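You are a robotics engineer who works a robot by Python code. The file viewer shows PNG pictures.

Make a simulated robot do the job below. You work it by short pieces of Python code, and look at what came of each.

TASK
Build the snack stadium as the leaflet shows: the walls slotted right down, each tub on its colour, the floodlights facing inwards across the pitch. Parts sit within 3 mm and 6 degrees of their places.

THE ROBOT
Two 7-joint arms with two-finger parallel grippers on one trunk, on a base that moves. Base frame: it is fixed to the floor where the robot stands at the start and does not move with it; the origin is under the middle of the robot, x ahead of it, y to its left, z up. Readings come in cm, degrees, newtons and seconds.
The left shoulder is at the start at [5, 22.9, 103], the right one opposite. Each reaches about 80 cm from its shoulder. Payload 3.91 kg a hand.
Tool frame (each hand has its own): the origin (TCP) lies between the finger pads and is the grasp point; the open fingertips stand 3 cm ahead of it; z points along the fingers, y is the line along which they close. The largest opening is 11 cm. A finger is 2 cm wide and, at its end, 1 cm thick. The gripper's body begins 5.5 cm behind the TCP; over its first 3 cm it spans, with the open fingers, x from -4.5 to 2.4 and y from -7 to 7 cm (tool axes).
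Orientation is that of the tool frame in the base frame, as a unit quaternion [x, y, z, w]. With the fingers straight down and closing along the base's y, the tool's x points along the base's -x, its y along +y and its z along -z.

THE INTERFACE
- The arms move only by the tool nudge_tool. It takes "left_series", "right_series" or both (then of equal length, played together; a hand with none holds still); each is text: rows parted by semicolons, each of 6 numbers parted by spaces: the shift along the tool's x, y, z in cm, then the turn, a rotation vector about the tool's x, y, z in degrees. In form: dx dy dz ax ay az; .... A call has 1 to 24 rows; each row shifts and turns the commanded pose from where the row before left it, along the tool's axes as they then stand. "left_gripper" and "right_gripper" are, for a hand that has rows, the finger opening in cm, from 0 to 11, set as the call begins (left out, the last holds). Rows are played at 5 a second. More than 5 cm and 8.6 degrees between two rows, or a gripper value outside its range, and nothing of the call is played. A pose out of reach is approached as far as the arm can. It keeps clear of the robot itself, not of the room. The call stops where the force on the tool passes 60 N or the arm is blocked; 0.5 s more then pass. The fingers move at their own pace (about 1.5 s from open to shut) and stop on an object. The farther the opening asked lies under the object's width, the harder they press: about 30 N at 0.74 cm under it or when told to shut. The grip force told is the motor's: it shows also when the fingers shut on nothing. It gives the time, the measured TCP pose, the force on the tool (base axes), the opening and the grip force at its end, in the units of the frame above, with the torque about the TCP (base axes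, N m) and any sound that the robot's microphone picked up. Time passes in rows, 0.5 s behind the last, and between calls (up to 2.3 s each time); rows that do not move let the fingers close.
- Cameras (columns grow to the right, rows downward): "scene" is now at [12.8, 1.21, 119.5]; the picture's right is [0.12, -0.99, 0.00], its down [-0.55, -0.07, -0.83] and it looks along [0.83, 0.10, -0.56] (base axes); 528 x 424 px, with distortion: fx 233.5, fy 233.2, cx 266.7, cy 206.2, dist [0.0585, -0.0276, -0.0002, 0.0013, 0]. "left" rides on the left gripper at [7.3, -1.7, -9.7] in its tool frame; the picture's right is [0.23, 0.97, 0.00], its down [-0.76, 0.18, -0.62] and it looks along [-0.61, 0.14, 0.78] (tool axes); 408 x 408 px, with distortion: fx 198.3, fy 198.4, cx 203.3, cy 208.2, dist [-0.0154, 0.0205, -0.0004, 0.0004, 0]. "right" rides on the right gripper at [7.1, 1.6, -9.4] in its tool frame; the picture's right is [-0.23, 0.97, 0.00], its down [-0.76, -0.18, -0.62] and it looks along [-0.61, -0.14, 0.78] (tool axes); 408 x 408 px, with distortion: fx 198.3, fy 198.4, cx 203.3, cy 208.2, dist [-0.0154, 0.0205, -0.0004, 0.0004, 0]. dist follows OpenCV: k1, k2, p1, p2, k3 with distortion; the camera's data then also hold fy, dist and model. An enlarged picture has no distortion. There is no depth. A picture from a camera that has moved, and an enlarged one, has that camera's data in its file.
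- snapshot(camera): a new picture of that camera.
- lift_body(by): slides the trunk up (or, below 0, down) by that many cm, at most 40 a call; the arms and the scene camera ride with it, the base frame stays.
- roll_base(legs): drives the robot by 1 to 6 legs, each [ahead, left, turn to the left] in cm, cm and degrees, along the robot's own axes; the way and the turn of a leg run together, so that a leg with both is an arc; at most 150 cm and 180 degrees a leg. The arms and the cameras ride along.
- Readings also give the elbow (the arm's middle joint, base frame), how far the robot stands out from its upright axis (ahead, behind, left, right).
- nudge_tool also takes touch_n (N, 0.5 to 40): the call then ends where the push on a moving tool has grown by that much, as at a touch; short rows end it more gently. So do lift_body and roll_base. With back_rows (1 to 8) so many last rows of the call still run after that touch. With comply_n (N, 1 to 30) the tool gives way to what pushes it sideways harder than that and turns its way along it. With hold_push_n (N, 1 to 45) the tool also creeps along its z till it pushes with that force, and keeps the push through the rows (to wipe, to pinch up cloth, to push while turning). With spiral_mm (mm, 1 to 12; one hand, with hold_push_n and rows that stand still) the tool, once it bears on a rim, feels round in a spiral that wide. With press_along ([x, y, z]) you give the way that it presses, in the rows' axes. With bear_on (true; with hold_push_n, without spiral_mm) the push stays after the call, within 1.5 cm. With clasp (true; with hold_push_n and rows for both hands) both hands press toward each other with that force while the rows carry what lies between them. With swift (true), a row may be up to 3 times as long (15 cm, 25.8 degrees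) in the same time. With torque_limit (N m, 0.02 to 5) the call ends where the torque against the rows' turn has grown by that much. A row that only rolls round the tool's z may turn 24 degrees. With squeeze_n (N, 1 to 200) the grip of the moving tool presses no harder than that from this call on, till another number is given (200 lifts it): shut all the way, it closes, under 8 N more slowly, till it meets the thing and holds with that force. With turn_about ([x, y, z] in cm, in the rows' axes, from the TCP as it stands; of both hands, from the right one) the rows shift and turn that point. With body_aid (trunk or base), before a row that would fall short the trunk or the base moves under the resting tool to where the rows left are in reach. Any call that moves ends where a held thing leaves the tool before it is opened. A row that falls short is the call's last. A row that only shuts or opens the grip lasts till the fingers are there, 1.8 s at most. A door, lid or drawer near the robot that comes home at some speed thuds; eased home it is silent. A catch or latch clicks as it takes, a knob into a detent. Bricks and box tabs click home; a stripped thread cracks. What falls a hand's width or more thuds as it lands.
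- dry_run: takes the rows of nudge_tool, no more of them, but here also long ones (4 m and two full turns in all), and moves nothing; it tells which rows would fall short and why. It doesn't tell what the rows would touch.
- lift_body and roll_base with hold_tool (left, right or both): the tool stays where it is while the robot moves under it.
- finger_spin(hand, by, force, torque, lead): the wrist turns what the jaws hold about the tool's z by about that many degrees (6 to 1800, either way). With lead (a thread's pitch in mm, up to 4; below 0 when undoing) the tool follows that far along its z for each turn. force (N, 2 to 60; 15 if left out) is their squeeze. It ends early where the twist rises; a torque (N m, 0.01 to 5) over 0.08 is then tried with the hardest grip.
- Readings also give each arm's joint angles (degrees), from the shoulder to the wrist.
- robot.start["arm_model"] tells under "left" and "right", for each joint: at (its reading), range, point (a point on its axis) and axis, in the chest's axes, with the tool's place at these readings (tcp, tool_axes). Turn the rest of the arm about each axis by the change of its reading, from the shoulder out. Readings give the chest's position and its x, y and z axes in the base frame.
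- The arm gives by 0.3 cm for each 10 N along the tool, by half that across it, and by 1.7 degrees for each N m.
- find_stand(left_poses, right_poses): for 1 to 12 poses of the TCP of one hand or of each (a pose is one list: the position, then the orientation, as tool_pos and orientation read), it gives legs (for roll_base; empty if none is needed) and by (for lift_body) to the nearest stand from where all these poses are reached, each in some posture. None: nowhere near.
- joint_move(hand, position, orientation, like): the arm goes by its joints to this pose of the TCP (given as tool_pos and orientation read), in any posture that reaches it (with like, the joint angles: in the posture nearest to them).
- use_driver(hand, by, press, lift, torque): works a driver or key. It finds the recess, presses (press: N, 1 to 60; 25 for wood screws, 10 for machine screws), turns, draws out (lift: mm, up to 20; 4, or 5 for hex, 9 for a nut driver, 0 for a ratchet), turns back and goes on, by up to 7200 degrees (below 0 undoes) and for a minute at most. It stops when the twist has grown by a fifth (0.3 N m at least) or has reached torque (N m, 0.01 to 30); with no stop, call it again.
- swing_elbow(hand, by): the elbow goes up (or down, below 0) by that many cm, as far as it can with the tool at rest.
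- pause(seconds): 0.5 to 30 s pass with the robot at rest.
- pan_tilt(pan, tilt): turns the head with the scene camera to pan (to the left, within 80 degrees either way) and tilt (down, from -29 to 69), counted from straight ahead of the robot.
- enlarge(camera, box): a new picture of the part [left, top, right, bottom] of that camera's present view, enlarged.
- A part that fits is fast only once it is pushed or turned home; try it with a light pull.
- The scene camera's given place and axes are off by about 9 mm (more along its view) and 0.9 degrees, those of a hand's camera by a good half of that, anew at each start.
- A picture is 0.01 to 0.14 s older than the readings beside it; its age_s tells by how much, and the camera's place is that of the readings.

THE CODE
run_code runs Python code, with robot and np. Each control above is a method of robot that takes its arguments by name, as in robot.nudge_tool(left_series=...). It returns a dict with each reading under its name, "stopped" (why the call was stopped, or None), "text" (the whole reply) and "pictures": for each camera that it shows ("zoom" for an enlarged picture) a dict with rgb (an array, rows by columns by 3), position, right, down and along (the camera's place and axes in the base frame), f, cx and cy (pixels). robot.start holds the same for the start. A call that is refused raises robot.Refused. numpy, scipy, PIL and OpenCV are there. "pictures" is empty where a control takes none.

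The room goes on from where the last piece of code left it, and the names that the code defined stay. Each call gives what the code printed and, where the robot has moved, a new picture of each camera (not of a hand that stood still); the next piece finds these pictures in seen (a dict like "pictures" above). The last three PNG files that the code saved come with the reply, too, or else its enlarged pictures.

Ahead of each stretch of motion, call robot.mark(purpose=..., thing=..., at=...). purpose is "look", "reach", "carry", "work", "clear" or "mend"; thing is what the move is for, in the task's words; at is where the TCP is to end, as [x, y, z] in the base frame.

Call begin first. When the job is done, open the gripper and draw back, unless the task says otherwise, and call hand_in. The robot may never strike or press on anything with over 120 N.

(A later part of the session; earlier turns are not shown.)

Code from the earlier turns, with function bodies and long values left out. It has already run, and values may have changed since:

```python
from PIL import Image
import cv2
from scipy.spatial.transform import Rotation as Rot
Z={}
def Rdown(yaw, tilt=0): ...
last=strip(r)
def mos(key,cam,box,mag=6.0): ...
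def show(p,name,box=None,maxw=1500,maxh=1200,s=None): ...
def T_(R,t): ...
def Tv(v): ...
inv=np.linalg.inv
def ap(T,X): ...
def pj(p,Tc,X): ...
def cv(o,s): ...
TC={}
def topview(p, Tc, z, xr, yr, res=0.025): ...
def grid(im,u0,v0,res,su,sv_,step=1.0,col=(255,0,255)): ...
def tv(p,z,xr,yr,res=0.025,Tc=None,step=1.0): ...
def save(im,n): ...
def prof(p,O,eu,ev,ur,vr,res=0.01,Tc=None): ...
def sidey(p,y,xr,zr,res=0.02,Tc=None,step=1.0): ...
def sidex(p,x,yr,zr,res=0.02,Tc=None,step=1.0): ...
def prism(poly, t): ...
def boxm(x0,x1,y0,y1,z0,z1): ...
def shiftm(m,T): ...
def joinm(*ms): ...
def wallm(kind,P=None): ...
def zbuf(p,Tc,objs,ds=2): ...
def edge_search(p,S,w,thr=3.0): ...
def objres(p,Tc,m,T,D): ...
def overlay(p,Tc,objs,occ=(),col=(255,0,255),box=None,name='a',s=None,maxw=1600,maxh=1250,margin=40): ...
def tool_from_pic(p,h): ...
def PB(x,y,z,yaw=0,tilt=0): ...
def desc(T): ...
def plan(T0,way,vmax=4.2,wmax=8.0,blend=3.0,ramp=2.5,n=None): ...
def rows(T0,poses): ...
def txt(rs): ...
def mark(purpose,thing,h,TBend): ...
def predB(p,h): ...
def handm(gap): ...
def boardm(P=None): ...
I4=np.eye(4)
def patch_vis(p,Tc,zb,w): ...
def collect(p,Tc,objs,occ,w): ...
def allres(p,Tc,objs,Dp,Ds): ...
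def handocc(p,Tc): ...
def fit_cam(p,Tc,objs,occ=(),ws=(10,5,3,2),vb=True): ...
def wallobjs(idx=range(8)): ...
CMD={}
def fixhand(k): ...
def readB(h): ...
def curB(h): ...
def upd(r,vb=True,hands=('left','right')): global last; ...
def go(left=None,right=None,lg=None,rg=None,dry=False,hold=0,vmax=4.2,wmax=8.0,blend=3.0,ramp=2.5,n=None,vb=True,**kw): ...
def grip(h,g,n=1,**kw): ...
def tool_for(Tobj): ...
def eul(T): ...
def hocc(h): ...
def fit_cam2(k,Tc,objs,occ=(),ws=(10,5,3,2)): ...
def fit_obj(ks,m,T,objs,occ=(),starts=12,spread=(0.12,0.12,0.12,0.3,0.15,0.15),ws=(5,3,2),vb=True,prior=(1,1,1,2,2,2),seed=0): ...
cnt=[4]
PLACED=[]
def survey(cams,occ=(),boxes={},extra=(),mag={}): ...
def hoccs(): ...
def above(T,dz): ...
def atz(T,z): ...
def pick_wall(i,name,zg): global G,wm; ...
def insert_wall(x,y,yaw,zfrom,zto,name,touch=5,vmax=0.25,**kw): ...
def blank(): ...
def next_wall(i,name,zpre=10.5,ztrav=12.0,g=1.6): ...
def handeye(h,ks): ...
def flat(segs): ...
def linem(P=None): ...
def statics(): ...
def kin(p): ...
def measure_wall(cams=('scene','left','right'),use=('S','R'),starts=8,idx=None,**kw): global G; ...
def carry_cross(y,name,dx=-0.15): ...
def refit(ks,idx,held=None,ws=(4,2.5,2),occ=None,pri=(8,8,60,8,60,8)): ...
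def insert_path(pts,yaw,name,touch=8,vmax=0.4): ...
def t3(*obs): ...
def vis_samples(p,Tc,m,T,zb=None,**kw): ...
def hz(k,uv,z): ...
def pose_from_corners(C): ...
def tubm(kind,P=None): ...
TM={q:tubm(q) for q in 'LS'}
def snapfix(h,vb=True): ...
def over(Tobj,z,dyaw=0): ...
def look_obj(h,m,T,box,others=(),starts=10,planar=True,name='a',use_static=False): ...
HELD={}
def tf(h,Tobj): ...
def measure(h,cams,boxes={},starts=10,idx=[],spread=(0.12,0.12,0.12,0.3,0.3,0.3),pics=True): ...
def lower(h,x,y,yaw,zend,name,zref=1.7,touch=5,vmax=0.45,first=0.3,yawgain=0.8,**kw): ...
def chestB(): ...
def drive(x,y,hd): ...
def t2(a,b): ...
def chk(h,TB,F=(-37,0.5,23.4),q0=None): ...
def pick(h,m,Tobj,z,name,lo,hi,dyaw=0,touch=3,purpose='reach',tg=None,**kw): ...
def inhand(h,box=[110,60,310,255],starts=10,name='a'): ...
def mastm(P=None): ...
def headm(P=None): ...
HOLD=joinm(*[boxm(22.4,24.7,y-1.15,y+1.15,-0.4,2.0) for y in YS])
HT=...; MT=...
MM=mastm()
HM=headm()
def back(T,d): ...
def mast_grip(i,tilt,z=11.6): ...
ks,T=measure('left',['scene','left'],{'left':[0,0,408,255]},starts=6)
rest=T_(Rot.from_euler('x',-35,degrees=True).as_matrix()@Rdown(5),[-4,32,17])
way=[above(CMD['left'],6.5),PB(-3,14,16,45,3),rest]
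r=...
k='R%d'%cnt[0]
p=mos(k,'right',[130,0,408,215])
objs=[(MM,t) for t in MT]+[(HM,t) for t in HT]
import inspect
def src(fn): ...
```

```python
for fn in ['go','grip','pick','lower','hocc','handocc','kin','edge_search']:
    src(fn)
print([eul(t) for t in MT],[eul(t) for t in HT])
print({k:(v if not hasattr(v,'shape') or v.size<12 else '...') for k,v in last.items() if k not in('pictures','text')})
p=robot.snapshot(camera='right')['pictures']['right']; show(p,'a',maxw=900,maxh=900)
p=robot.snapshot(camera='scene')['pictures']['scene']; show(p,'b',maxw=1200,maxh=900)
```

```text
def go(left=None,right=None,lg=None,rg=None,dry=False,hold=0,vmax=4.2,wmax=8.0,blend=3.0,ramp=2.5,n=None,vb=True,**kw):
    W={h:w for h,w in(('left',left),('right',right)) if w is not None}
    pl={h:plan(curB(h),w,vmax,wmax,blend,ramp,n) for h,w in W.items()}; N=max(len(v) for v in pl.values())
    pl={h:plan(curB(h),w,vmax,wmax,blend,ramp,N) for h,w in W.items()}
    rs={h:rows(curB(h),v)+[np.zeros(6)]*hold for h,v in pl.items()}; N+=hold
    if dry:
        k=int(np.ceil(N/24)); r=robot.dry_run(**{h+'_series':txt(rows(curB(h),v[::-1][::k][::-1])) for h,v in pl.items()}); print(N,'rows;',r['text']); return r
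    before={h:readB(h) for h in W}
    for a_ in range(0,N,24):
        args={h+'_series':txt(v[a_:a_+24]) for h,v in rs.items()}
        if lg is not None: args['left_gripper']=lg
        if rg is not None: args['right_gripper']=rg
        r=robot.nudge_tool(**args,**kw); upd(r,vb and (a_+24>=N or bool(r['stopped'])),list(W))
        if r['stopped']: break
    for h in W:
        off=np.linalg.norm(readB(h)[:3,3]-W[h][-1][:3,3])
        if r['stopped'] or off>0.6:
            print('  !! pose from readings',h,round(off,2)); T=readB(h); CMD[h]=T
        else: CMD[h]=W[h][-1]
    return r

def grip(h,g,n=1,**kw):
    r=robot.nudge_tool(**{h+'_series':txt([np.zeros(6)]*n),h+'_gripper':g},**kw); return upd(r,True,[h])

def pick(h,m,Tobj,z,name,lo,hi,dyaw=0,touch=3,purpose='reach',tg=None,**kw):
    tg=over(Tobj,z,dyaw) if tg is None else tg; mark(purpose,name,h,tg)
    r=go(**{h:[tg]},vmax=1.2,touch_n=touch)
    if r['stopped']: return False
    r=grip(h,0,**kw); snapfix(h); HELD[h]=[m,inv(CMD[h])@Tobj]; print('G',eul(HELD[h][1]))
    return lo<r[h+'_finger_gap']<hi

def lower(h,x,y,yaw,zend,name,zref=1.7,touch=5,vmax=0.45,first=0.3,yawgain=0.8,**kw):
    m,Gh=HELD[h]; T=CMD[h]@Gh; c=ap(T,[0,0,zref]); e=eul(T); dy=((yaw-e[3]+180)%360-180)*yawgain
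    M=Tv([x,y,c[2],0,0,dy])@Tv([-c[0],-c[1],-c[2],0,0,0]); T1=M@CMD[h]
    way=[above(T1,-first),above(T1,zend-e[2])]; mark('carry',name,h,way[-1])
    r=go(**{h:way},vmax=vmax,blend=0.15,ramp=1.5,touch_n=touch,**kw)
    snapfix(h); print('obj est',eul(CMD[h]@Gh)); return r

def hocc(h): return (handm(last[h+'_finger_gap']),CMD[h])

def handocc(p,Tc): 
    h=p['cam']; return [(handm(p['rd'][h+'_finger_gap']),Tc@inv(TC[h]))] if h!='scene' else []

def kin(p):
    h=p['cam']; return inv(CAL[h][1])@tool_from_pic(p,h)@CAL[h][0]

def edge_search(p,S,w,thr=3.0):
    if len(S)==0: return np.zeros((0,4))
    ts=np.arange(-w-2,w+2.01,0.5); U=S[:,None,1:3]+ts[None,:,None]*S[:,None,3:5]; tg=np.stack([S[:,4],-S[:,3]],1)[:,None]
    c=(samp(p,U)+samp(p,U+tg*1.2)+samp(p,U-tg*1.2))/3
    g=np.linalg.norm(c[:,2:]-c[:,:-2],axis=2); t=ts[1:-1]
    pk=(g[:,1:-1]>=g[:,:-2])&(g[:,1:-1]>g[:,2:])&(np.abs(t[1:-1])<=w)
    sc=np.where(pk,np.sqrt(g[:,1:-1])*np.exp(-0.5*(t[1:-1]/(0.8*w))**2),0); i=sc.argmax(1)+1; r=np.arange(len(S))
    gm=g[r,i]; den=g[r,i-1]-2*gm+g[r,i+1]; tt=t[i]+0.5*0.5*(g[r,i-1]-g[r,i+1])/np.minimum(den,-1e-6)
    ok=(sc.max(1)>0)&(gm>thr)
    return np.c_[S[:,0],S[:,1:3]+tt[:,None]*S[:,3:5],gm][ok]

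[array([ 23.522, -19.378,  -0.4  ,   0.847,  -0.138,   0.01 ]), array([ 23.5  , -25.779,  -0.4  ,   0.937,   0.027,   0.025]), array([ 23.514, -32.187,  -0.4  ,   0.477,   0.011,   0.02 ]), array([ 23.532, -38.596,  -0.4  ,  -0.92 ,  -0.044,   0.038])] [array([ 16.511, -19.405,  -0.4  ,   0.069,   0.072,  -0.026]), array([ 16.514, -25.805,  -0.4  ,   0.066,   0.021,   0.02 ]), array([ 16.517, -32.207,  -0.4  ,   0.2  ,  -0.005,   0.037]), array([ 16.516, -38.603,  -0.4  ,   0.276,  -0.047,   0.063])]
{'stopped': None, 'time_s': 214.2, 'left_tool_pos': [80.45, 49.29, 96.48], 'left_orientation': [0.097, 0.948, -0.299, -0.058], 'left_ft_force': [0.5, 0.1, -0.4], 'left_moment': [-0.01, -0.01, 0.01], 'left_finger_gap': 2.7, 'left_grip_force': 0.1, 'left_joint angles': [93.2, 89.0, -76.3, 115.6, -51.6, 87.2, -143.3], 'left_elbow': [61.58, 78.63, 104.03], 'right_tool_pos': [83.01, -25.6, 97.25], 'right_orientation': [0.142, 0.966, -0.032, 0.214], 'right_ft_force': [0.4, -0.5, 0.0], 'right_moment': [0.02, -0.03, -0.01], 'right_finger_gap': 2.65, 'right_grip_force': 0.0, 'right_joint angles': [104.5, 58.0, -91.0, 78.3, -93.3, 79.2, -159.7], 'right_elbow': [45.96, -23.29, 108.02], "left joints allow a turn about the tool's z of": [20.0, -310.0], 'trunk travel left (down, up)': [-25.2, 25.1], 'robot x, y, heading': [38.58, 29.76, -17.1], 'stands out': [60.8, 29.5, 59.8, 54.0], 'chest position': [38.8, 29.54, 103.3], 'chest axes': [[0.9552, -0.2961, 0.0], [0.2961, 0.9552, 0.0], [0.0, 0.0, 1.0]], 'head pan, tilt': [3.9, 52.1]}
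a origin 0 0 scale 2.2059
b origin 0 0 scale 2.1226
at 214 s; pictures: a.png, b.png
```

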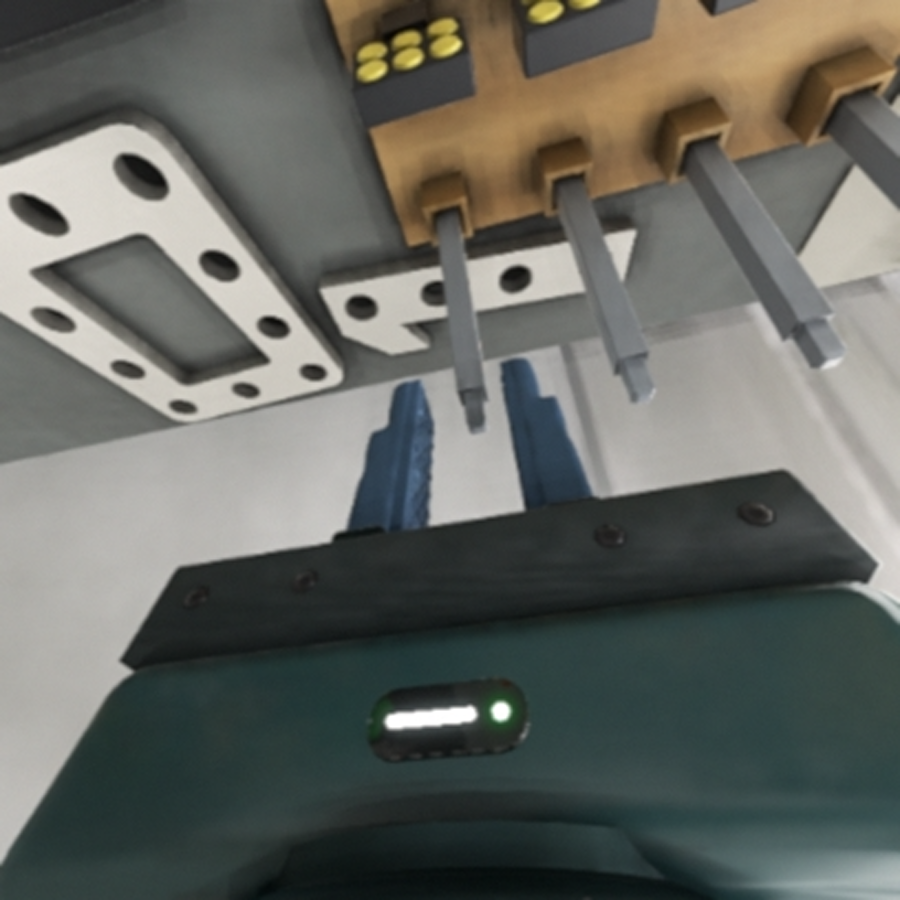

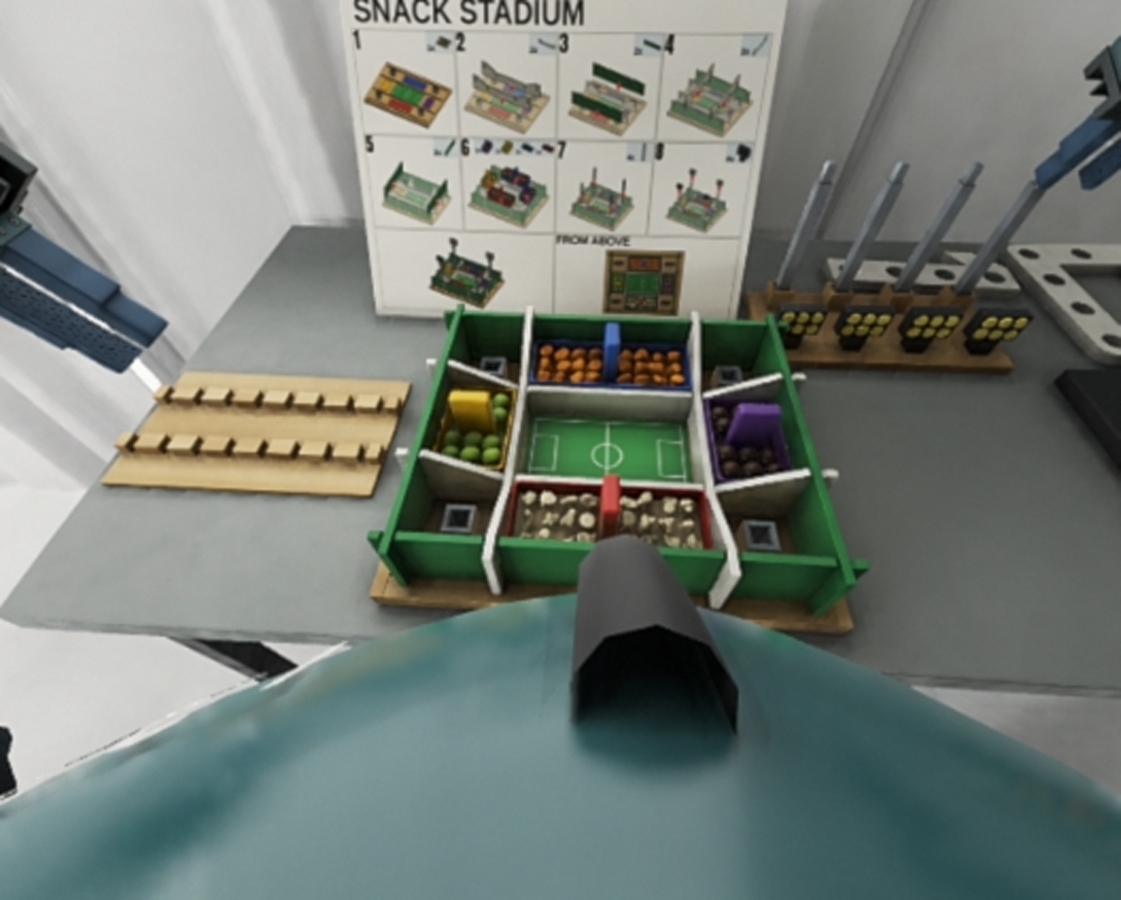

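```python
h='right'
g3=mast_grip(3,25)
G0=inv(g3)@MT[3]; print('G0',eul(G0))
def obj(x,y,z,yaw=0): return Tv([x,y,z,0,0,yaw])
def viaG(G,*a): return obj(*a)@inv(G)
way=[g3,above(g3,3.5),viaG(G0,20,-38,8.8),viaG(G0,13,-30,9.2),viaG(G0,8.5,11.5,9.2),viaG(G0,8.5,11.5,3.6),viaG(G0,8.5,11.5,0)]
r=go(right=way,dry=True)
for w in way: print(desc(w),chk(h,w,F=(-38.12,1.13,23.5)))
blank()
```

```text
G0 [   4.727    0.      11.036 -178.985  -24.952  179.609]
21 rows; every row is in reach
[ 23.151 -38.596  11.6     0.    -25.      0.   ] (array([  98.,   55.,  -93.,   73.,  -95.,   71., -161.]), np.float64(0.0))
[ 23.151 -38.596  15.1     0.    -25.      0.   ] (array([ 101.,   54.,  -92.,   71.,  -94.,   75., -162.]), np.float64(0.0))
[ 19.629 -37.998  20.8     0.938 -24.955  -0.042] (array([ 108.,   58.,  -90.,   78.,  -92.,   83., -160.]), np.float64(0.0))
[ 12.629 -29.998  21.2     0.938 -24.955  -0.042] (array([ 111.,   62.,  -89.,  102.,  -92.,   88., -140.]), np.float64(0.0))
[  8.129  11.502  21.2     0.938 -24.955  -0.042] (array([114.,  -3., -90.,  80., -91.,  90., -98.]), np.float64(0.0))
[  8.129  11.502  15.6     0.938 -24.955  -0.042] (array([107.,  -2., -91.,  84., -98.,  88., -94.]), np.float64(0.0))
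[  8.129  11.502  12.      0.938 -24.955  -0.042] (array([ 102.,   -2.,  -93.,   86., -103.,   87.,  -92.]), np.float64(0.0))
at 214 s; pictures: scene, a.png
```

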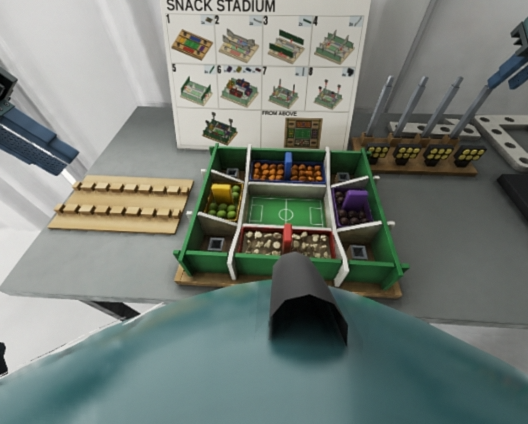

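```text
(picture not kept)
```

```python
MT0=[obj(t[0,3],t[1,3],-0.4) for t in MT]
ok=pick('right',MM,MT0[3],0,'floodlight mast',0.8,1.45,tg=g3)
print(ok)
blank()
```

```text
t 217.6 stopped: None
  right read B [ 23.359 -38.726  11.66    0.22  -24.991  -0.066] F [-0.1, -0.3, 0.9] M [-0.01, -0.02, 0.0] gap 2.65 0.0 q [97.4, 54.0, -92.1, 72.0, -94.8, 71.3, -161.5]
t 218.4 stopped: None
  right read B [ 23.353 -38.738  11.66    0.22  -24.991  -0.066] F [-0.7, 0.6, -0.5] M [-0.03, 0.01, -0.03] gap 1.12 29.7 q [97.4, 54.1, -92.1, 72.0, -94.8, 71.3, -161.5]
right kin [ 23.254 -38.609  11.659   0.231 -25.041   0.029] - expected [ 0.103 -0.013  0.059  0.231 -0.041  0.029]
G [   4.853    0.006   11.043 -179.732  -25.041  179.86 ]
True
at 218 s; pictures: scene, right, a.png
```

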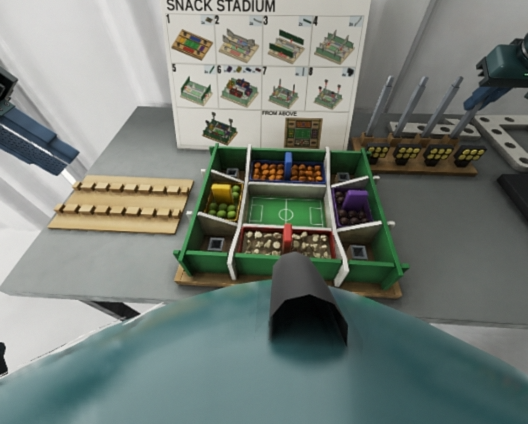

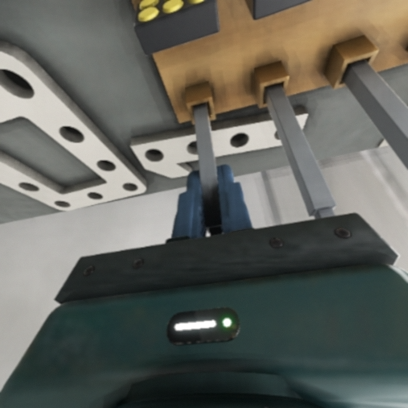

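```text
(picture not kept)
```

```python
h='right'
hov=tf(h,obj(8.5,11.5,3.7)); mark('carry','floodlight mast',h,hov)
r=go(right=[above(CMD[h],3.4)],vmax=1.3,ramp=1.5)
if not r['stopped'] and r['right_finger_gap']>0.8:
    way=[tf(h,obj(22.8,-38.4,7.0)),tf(h,obj(15,-35,9.3)),tf(h,obj(8.5,-10,9.3)),tf(h,obj(8.5,11.5,9.3)),hov]
    r=go(right=way,vmax=3.3,wmax=6,ramp=4,blend=2.5)
    ks,T=measure(h,['scene','right'],{'scene':[140,60,420,305],'right':[0,0,408,255]})
```

```text
t 219.6 stopped: None
  right read B [ 23.193 -38.453  15.07    0.125 -25.004  -0.161] F [-0.1, 0.0, -0.6] M [-0.02, -0.04, -0.05] gap 1.12 30.0 q [100.5, 53.2, -90.8, 70.7, -94.0, 75.4, -162.4]
t 224.8 stopped: None
  right read B [  8.443  11.445  15.32    0.033 -24.906  -0.274] F [0.4, -0.1, 0.6] M [-0.02, -0.02, -0.03] gap 1.12 29.5 q [107.4, -3.2, -92.8, 83.2, -97.4, 86.8, -93.5]
right kin [  8.516  11.509  15.609   0.089 -25.149  -0.058] - expected [ 0.294  0.022 -0.149 -0.142 -0.108 -0.087]
S48 cam n 7 5989 med 0.29 shift(B) [ 0.014 -0.003  0.026] rot(B) [0.016 0.012 0.004]
R48 cam n 0 2102 med 0.40 shift(B) [-0.066  0.08  -0.209] rot(B) [-0.115  0.043 -0.045]
right vision - expected [-0.072  0.058 -0.215  0.008  0.043 -0.127]
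right at [  8.444  11.566  15.395   0.097 -25.106  -0.184]
pred [ 8.735 11.538  3.336 -0.224 -0.066 -0.193]
   ['S48', 'R48'] 2297 [ 865. 1432.] [ 8.756 11.496  3.337 -2.264  0.292 -0.214]
   ['S48', 'R48'] 2296 [ 865. 1431.] [ 8.758 11.496  3.336 -2.248  0.279 -0.215]
refit med 0.29
 held [ 8.751 11.496  3.337 -2.312  0.324 -0.225]
right vision - expected [-0.002  0.002 -0.001  0.004 -0.011 -0.008]
right at [  8.442  11.568  15.394   0.101 -25.117  -0.192]
G [   4.838   -0.036   11.048 -177.419  -25.425  178.853]
a origin 342 175 scale 1.2605
b origin 1022 408 scale 0.7253
at 225 s; pictures: scene, right, a.png, b.png
```

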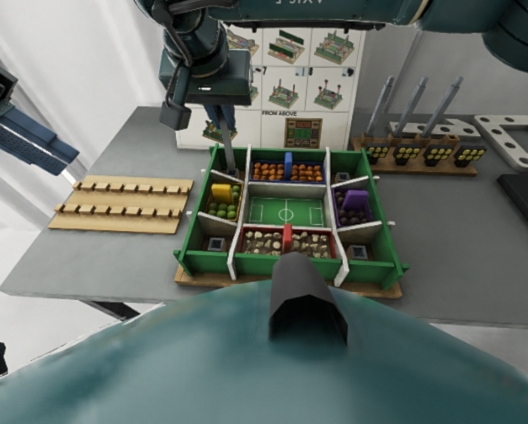

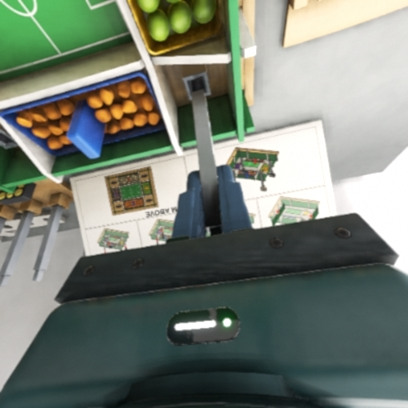

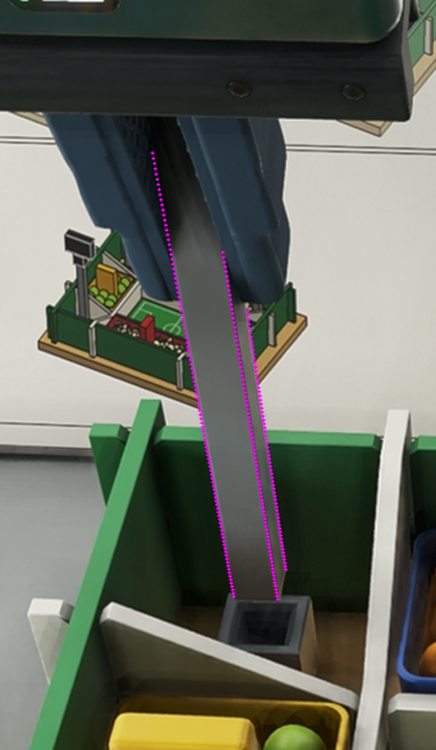

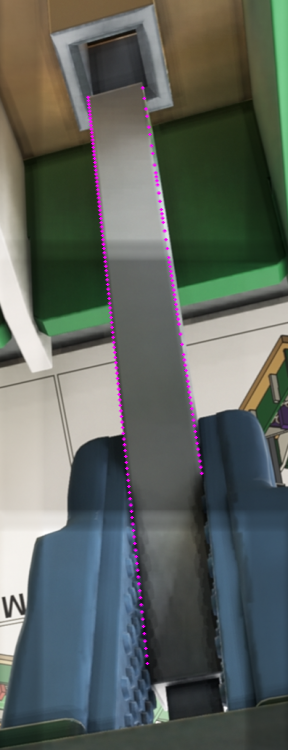

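```python
kl=survey(['left'],[(MM,T)]+hoccs(),boxes={'left':[0,0,240,300]})
ks3=ks+kl
T=fit_obj(ks3,MM,T,statics(),hoccs(),starts=6,vb=2,spread=(0.12,0.12,0.12,0.3,0.3,0.3))
T=refit(ks3,[],(MM,T),ws=(3,2))
def wire(p,m_T_list,name,box=None,margin=80,maxw=900,maxh=750):
    # all model edges, no hiding
    segs=[]
    for (lo,hi,T_) in m_T_list:
        c=np.array([[x,y,z] for x in(lo[0],hi[0]) for y in(lo[1],hi[1]) for z in(lo[2],hi[2])])
        u=pj(p,p['TB'],ap(T_,c))
        for i in range(8):
            for j in range(i+1,8):
                if bin(i^j).count('1')==1: segs.append((u[i],u[j]))
    U=np.array(segs).reshape(-1,2); H,W=p['rgb'].shape[:2]
    if box is None: box=(max(U[:,0].min()-margin,0),max(U[:,1].min()-margin,0),min(U[:,0].max()+margin,W),min(U[:,1].max()+margin,H))
    l,t,r_,b=[int(v) for v in box]; im=p['rgb'][t:b,l:r_]; s=min(maxw/im.shape[1],maxh/im.shape[0],5)
    im=cv2.resize(im,None,fx=s,fy=s,interpolation=cv2.INTER_CUBIC)
    for a,b_ in segs:
        n=int(np.linalg.norm(a-b_)*s/7)+2
        for q in np.linspace(a,b_,n): cv2.circle(im,(int(((q[0]-l+.5)*s-.5)*16),int(((q[1]-t+.5)*s-.5)*16)),14,(255,0,255),-1,cv2.LINE_AA,4)
    if name: Image.fromarray(im).save(name+'.png')
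    return im
for k,n in zip(ks3,'abc'):
    wire(Z[k],[([-.6,-.6,0],[.6,.6,1.5],T),([-1.15,-1.15,2.4],[1.15,1.15,2.4],obj(8.5,11.5,0))],n,maxw=700,maxh=700,margin=50)
```

```text
L49 cam n 0 4328 med 0.35 shift(B) [-0.01  -0.029 -0.036] rot(B) [-0.081 -0.145  0.106]
left vision - expected [ 0.02  -0.029 -0.013  0.101 -0.139 -0.092]
left at [ -4.003  32.254  16.959   4.282   2.99  -35.243]
   ['S48', 'R48', 'L49'] 3832 [ 819. 1265. 1748.] [ 8.865 11.502  3.337 -0.176 -0.528 -0.318]
   ['S48', 'R48', 'L49'] 3829 [ 819. 1264. 1746.] [ 8.863 11.502  3.337 -0.116 -0.515 -0.319]
refit med 0.29
 held [ 8.859 11.504  3.337 -0.235 -0.472 -0.277]
at 225 s; pictures: a.png, b.png, c.png
```

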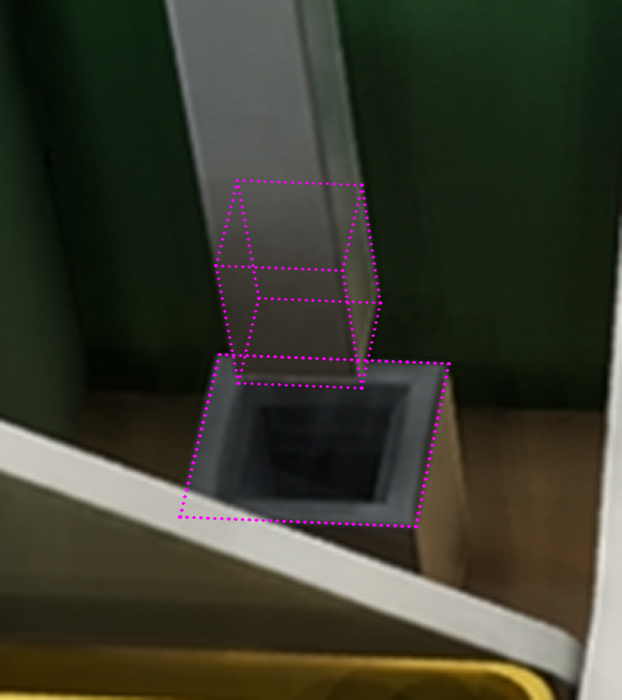

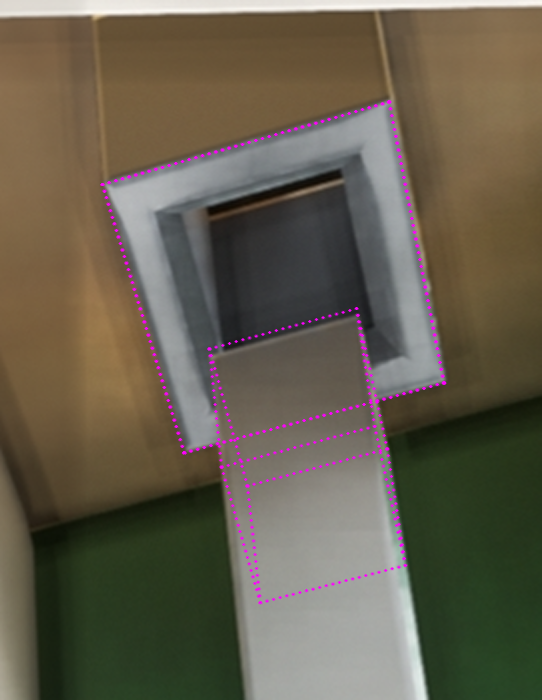

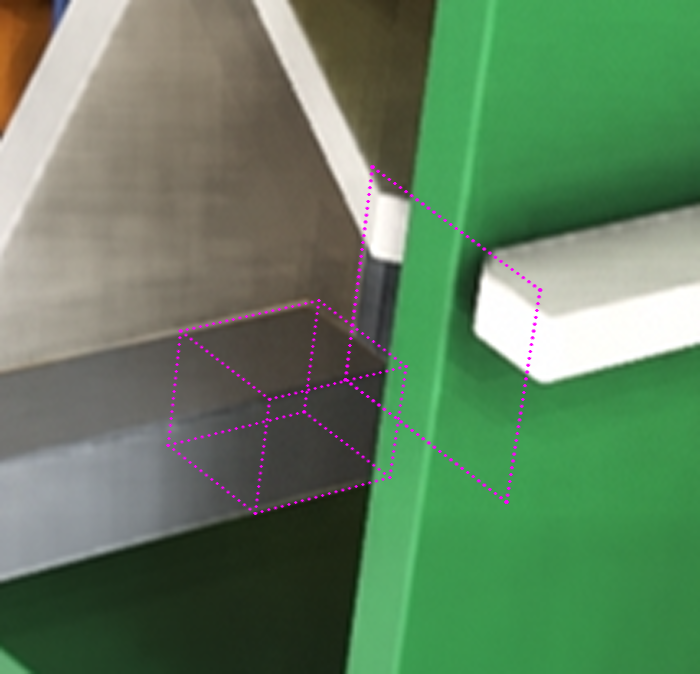

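```python
T=T@Tv([0,0,0.04,0,0,0]); HELD[h][1]=inv(CMD[h])@T; print(eul(HELD[h][1]))
r=lower(h,8.5,11.5,0,-0.3,'floodlight mast',zref=0.3,touch=6,vmax=0.4,first=0.3)
print(r['text'][:600])
p=robot.enlarge(camera='right',box=[150,40,250,140])['pictures']['zoom']; show(p,'a',maxw=700,maxh=700)
```

```text
[   4.723   -0.027   11.057 -179.718  -24.645  179.777]
t 227.3 stopped: None
  right read B [  8.048  11.471  12.11    0.007 -24.89   -0.152] F [-0.5, -0.3, 4.5] M [-0.05, 0.07, 0.01] gap 1.12 29.5 q [104.6, -3.3, -95.5, 85.2, -99.9, 84.4, -90.9]
right kin [  8.088  11.492  12.191   0.148 -25.044  -0.103] - expected [ 0.003 -0.068  0.475 -0.141  0.073  0.088]
obj est [ 8.49  11.446  0.174 -0.151 -0.399 -0.197]
time_s: 227.3
left_tool_pos: [80.41, 49.26, 96.52]
left_orientation: [0.096, 0.948, -0.298, -0.058]
left_ft_force: [-0.5, 0.5, -0.1]
left_moment: [0.0, -0.01, 0.0]
left_finger_gap: 2.7
left_grip_force: 0.0
left_joint angles: [93.2, 88.9, -76.3, 115.7, -51.7, 87.2, -143.1]
left_elbow: [61.8, 78.83, 103.81]
right_tool_pos: [86.0, 25.91, 91.67]
right_orientation: [0.144, 0.966, -0.033, 0.213]
right_ft_force: [-0.5, -0.3, 4.5]
right_moment: [-0.05, 0.07, 0.01]
right_finger_gap: 1.12
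right_grip_force: 29.5
right_joint angles: [104.6, -3.3, -95.5, 85.2, -99.9, 84.4, -90.9]
right_elbow: [66.39, 0.79,
a origin 0 0 scale 1.7157
at 227 s; pictures: scene, right, a.png
```

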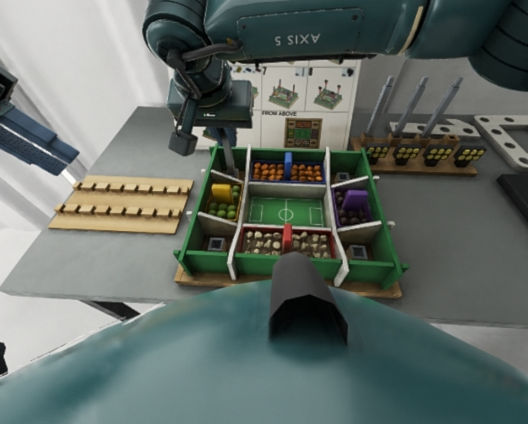

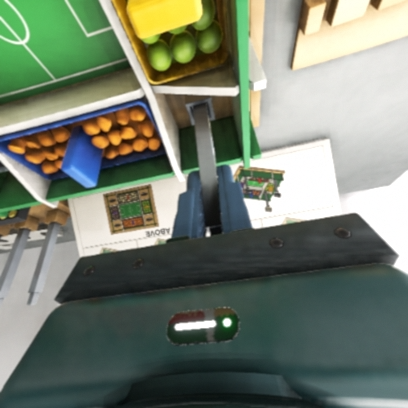

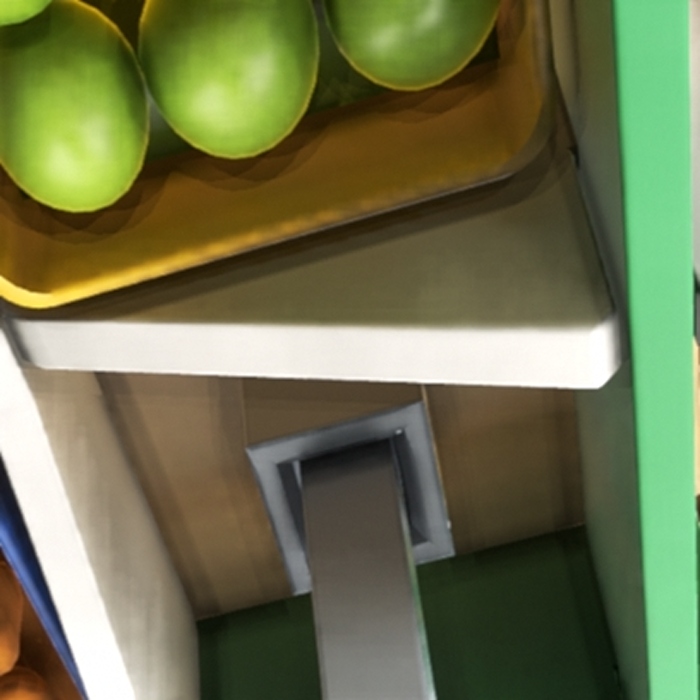

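```python
ks,T=measure(h,['scene','right','left'],{'scene':[140,60,420,305],'right':[0,0,408,255],'left':[0,0,240,300]},starts=3)
p=Z[ks[2]]; overlay(p,p['TB'],[(MM,T)],statics()+[hocc('right')],name='c',maxw=1100,maxh=700,margin=80);
```

```text
right kin [  8.088  11.492  12.191   0.148 -25.044  -0.103] - expected [0. 0. 0. 0. 0. 0.]
S50 cam n 4 5960 med 0.28 shift(B) [-0.042 -0.021  0.016] rot(B) [ 0.015 -0.027 -0.001]
R50 cam n 0 2018 med 0.46 shift(B) [ 0.009  0.1   -0.113] rot(B) [-0.035  0.045 -0.051]
right vision - expected [ 0.003  0.086 -0.122 -0.035  0.045 -0.038]
right at [  8.091  11.578  12.07    0.113 -24.998  -0.141]
L50 cam n 1 4340 med 0.35 shift(B) [-0.031 -0.017  0.028] rot(B) [ 0.015 -0.026 -0.005]
left vision - expected [-0.027 -0.016  0.03  -0.004 -0.027  0.013]
left at [ -4.03   32.238  16.989   4.278   2.963 -35.23 ]
pred [ 8.483 11.524  0.052 -0.202 -0.354 -0.232]
   ['S50', 'R50', 'L50'] 2808 [ 675. 1026. 1107.] [ 8.523 11.518  0.053 -0.31  -0.516 -0.257]
   ['S50', 'R50', 'L50'] 2804 [ 675. 1024. 1104.] [ 8.522 11.519  0.053 -0.249 -0.522 -0.255]
refit med 0.29
 held [ 8.516 11.518  0.053 -0.398 -0.473 -0.27 ]
right vision - expected [ 0.005  0.005 -0.01   0.005  0.008 -0.035]
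right at [  8.096  11.583  12.06    0.118 -24.99   -0.177]
G [   4.692   -0.032   11.06  -179.514  -24.518  179.684]
a origin 361 307 scale 1.503
b origin 1032 484 scale 0.7821
c origin 445 874 scale 2.6066
at 227 s; pictures: a.png, b.png, c.png
```

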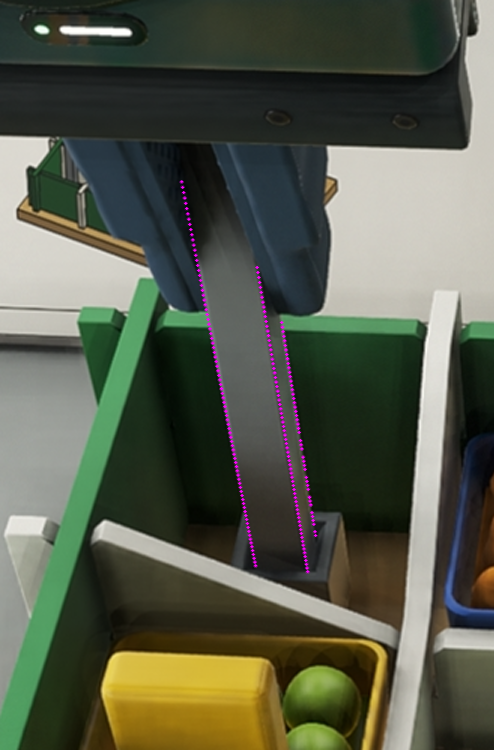

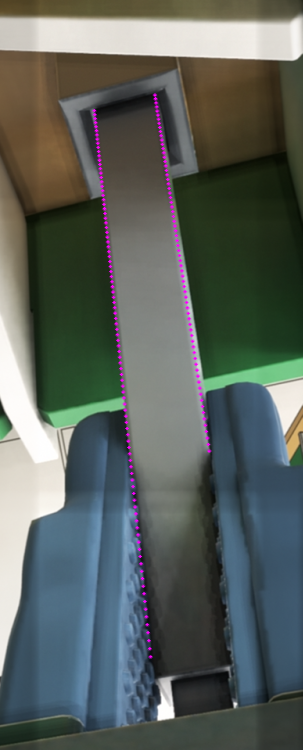

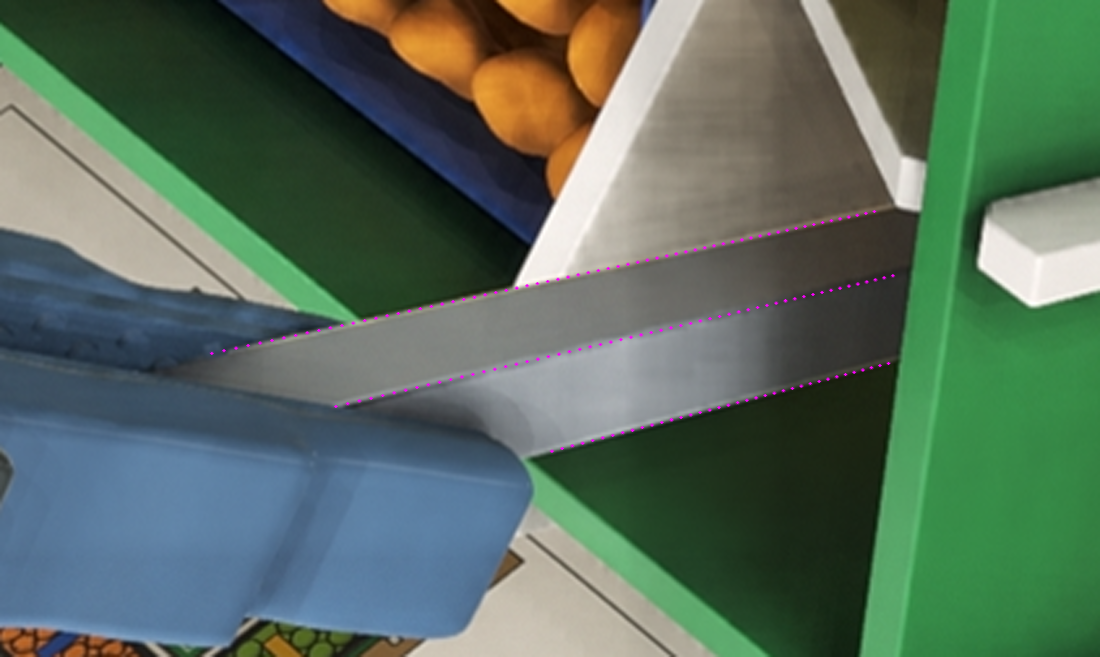

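```python
PLACED.append((MM,T.copy()))
g0=mast_grip(0,30); pre=back(g0,6.7)
G0=inv(g0)@MT0[0]
up=back(CMD[h],8.0)
way=[up,PB(7,2,20.2,0,27),PB(16,-19,19.5,0,30),pre]
r=go(right=way+[g0,above(g0,3.5),viaG(G0,22.8,-19.4,7),viaG(G0,15,-17,9.3),viaG(G0,8.5,-11.5,9.3),viaG(G0,8.5,-11.5,0)],dry=True)
if 'every row is in reach' in r['text']:
    mark('clear','floodlight mast',h,up)
    grip(h,2.7)
    mark('reach','floodlight mast',h,pre)
    r=go(right=way,vmax=4.0,ramp=3,blend=2.5)
    ks=survey(['scene','right'],hoccs(),boxes={'scene':[140,60,470,305],'right':[0,0,408,255]},extra=[(MM,t) for t in MT0[:3]])
    Tm=fit_obj(ks,MM,MT[0],statics(),hoccs(),starts=5,vb=2,spread=(0.1,0.1,0.02,0.3,0.3,0.3))
    p=Z[ks[1]]; overlay(p,p['TB'],[(MM,Tm)],statics()+handocc(p,p['TB']),name='a',maxw=900,maxh=700,margin=150)
    T1=fit_obj([ks[0]],MM,PLACED[12][1],statics()[:-1],hoccs(),starts=5,vb=2)
    p=Z[ks[0]]; overlay(p,p['TB'],[(MM,T1)],statics()[:-1],name='b',maxw=900,maxh=700,margin=80)
```

```text
22 rows; every row is in reach
t 228.2 stopped: None
  right read B [  8.196  11.537  12.07    0.125 -25.004  -0.161] F [0.2, 0.0, 0.9] M [-0.03, -0.02, -0.02] gap 2.68 0.2 q [104.6, -3.3, -95.5, 85.1, -100.0, 84.4, -90.9]
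t 231.3 stopped: None
  right read B [ 19.753 -19.221  17.      0.139 -29.641   0.04 ] F [0.0, -0.1, -0.3] M [0.02, -0.02, 0.04] gap 2.68 0.0 q [104.6, 42.0, -93.0, 93.1, -102.0, 77.4, -127.7]
S51 cam n 21 7071 med 0.29 shift(B) [0.045 0.007 0.162] rot(B) [-0.014  0.036  0.022]
R51 cam n 0 755 med 0.28 shift(B) [ 0.178  0.175 -0.369] rot(B) [ 0.056  0.132 -0.072]
right vision - expected [ 0.163  0.165 -0.398 -0.104  0.132  0.065]
right at [ 19.886 -19.213  17.005  -0.104 -29.868   0.065]
   ['S51', 'R51'] 2651 [1130. 1521.] [ 23.543 -19.376  -0.298   0.856  -0.359  -0.075]
   ['S51', 'R51'] 2649 [1132. 1517.] [ 23.543 -19.376  -0.297   0.913  -0.365  -0.084]
a origin 994 303 scale 0.6836
   ['S51'] 1264 [1264.] [ 9.061 11.692 -0.513 -3.342  0.929 -0.341]
   ['S51'] 1264 [1264.] [ 9.074 11.696 -0.518 -3.342  0.918 -0.336]
b origin 396 242 scale 1.3592
at 231 s; pictures: scene, right, a.png, b.png
```

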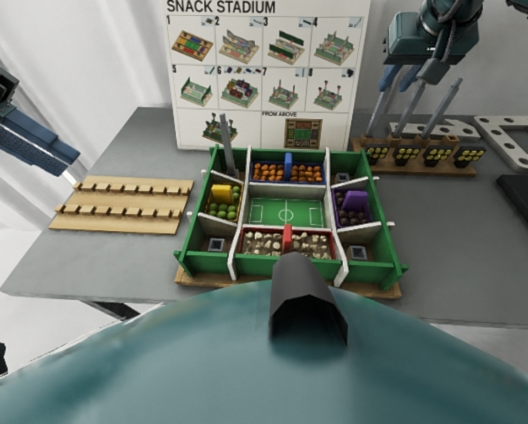

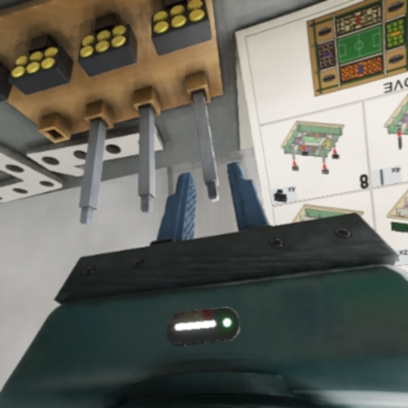

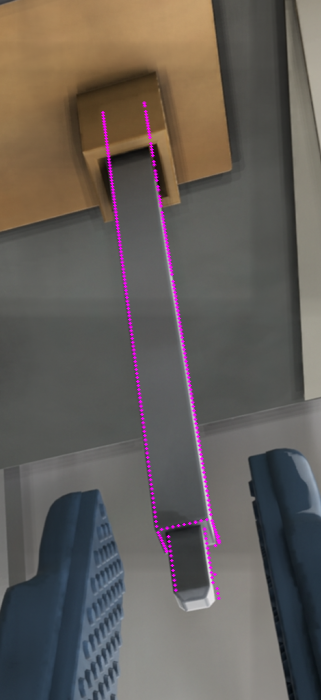

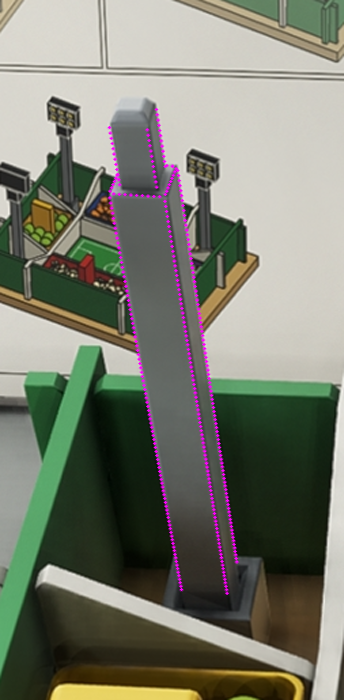

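```python
def mast_carry(way_obj,hov_xy,name='floodlight mast'):
    hov=tf(h,obj(hov_xy[0],hov_xy[1],3.7)); mark('carry',name,h,hov)
    r=go(right=[above(CMD[h],3.4)],vmax=1.3,ramp=1.5)
    if r['stopped'] or r['right_finger_gap']<0.8: return False
    r=go(right=[tf(h,obj(*w)) for w in way_obj]+[hov],vmax=3.3,wmax=6,ramp=4,blend=2.5)
    return not r['stopped']
BX={'scene':[140,60,420,305],'right':[0,0,408,255],'left':[0,0,240,300]}
def foot(ks,T,xy):
    ims=[wire(Z[k],[([-.6,-.6,0],[.6,.6,1.5],T),([-1.15,-1.15,2.4],[1.15,1.15,2.4],obj(xy[0],xy[1],0))],None,maxw=520,maxh=520,margin=50) for k in ks]
    Image.fromarray(np.hstack([np.pad(i,((0,521-i.shape[0]),(0,6),(0,0))) for i in ims])).save('c.png')
ok=pick('right',MM,MT0[0],0,'floodlight mast',0.8,1.45,tg=g0)
if ok and mast_carry([(22.8,-19.4,7.2),(16,-17,9.3),(8.5,-11.5,9.3)],(8.5,-11.5)):
    ks,T=measure(h,['scene','right','left'],BX,starts=6); foot(ks,T,(8.5,-11.5))
```

```text
t 234.4 stopped: None
  right read B [ 23.09  -19.606  11.91    0.134 -29.751   0.058] F [-1.1, 1.1, 0.2] M [-0.01, -0.02, 0.01] gap 2.68 0.2 q [98.7, 39.2, -94.9, 86.2, -105.7, 70.9, -130.0]
t 234.9 stopped: None
  right read B [ 23.1   -19.571  11.81   -0.037 -30.323   0.191] F [-0.4, 1.2, 0.0] M [0.11, -0.04, -0.01] gap 1.14 30.1 q [98.6, 39.5, -94.9, 86.7, -106.2, 70.5, -129.6]
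right kin [ 23.116 -19.521  11.938   0.11  -30.286   0.324] - expected [ 0.044 -0.143  0.338  0.11  -0.286  0.324]
G [   5.872    0.081   10.859 -179.683  -30.285  179.561]
t 236.1 stopped: None
  right read B [ 22.988 -19.752  15.16    0.124 -30.344   0.03 ] F [-0.2, 0.3, 0.2] M [-0.01, 0.01, -0.02] gap 1.11 30.4 q [101.5, 39.0, -93.2, 85.4, -103.6, 73.9, -131.6]
t 238.8 stopped: None
  right read B [  8.058 -11.774  15.86    0.163 -29.877  -0.049] F [-0.5, -0.1, -0.6] M [0.01, 0.01, 0.0] gap 1.11 30.2 q [107.5, 40.6, -92.6, 118.7, -103.4, 85.0, -101.5]
right kin [  7.956 -11.699  15.893   0.147 -29.871   0.088] - expected [-0.138 -0.057 -0.145  0.037  0.416 -0.236]
S52 cam n 9 6180 med 0.29 shift(B) [ 0.006 -0.007 -0.216] rot(B) [ 0.011  0.003 -0.012]
R52 cam n 0 1302 med 0.37 shift(B) [-0.023  0.047 -0.066] rot(B) [-0.067 -0.128  0.062]
right vision - expected [-0.009  0.054 -0.037  0.101 -0.128 -0.077]
right at [  7.947 -11.645  15.855   0.248 -29.999   0.011]
L52 cam n 15 4573 med 0.41 shift(B) [ 0.025 -0.05  -0.014] rot(B) [ 0.007 -0.041  0.006]
left vision - expected [ 0.032 -0.048 -0.01   0.006 -0.042  0.004]
left at [ -3.998  32.191  16.979   4.284   2.921 -35.226]
pred [  8.291 -11.561   3.515  -0.02    0.287  -0.272]
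   ['S52', 'R52', 'L52'] 4296 [1113. 1356. 1828.] [  8.364 -11.654   3.515   0.01    0.25   -0.005]
   ['S52', 'R52', 'L52'] 3408 [ 627.  950. 1830.] [  8.333 -11.606   3.515  -1.542   0.206  -0.031]
refit med 0.29
 held [  8.364 -11.649   3.515   0.408   0.272   0.018]
right vision - expected [ 0.001 -0.001  0.001 -0.013  0.012  0.01 ]
right at [  7.948 -11.646  15.856   0.235 -29.987   0.021]
G [   5.807   -0.008   10.897  179.812  -30.259 -179.906]
a origin 1096 212 scale 1.2755
b origin 1006 334 scale 0.6739
at 239 s; pictures: scene, right, a.png, b.png, c.png
```

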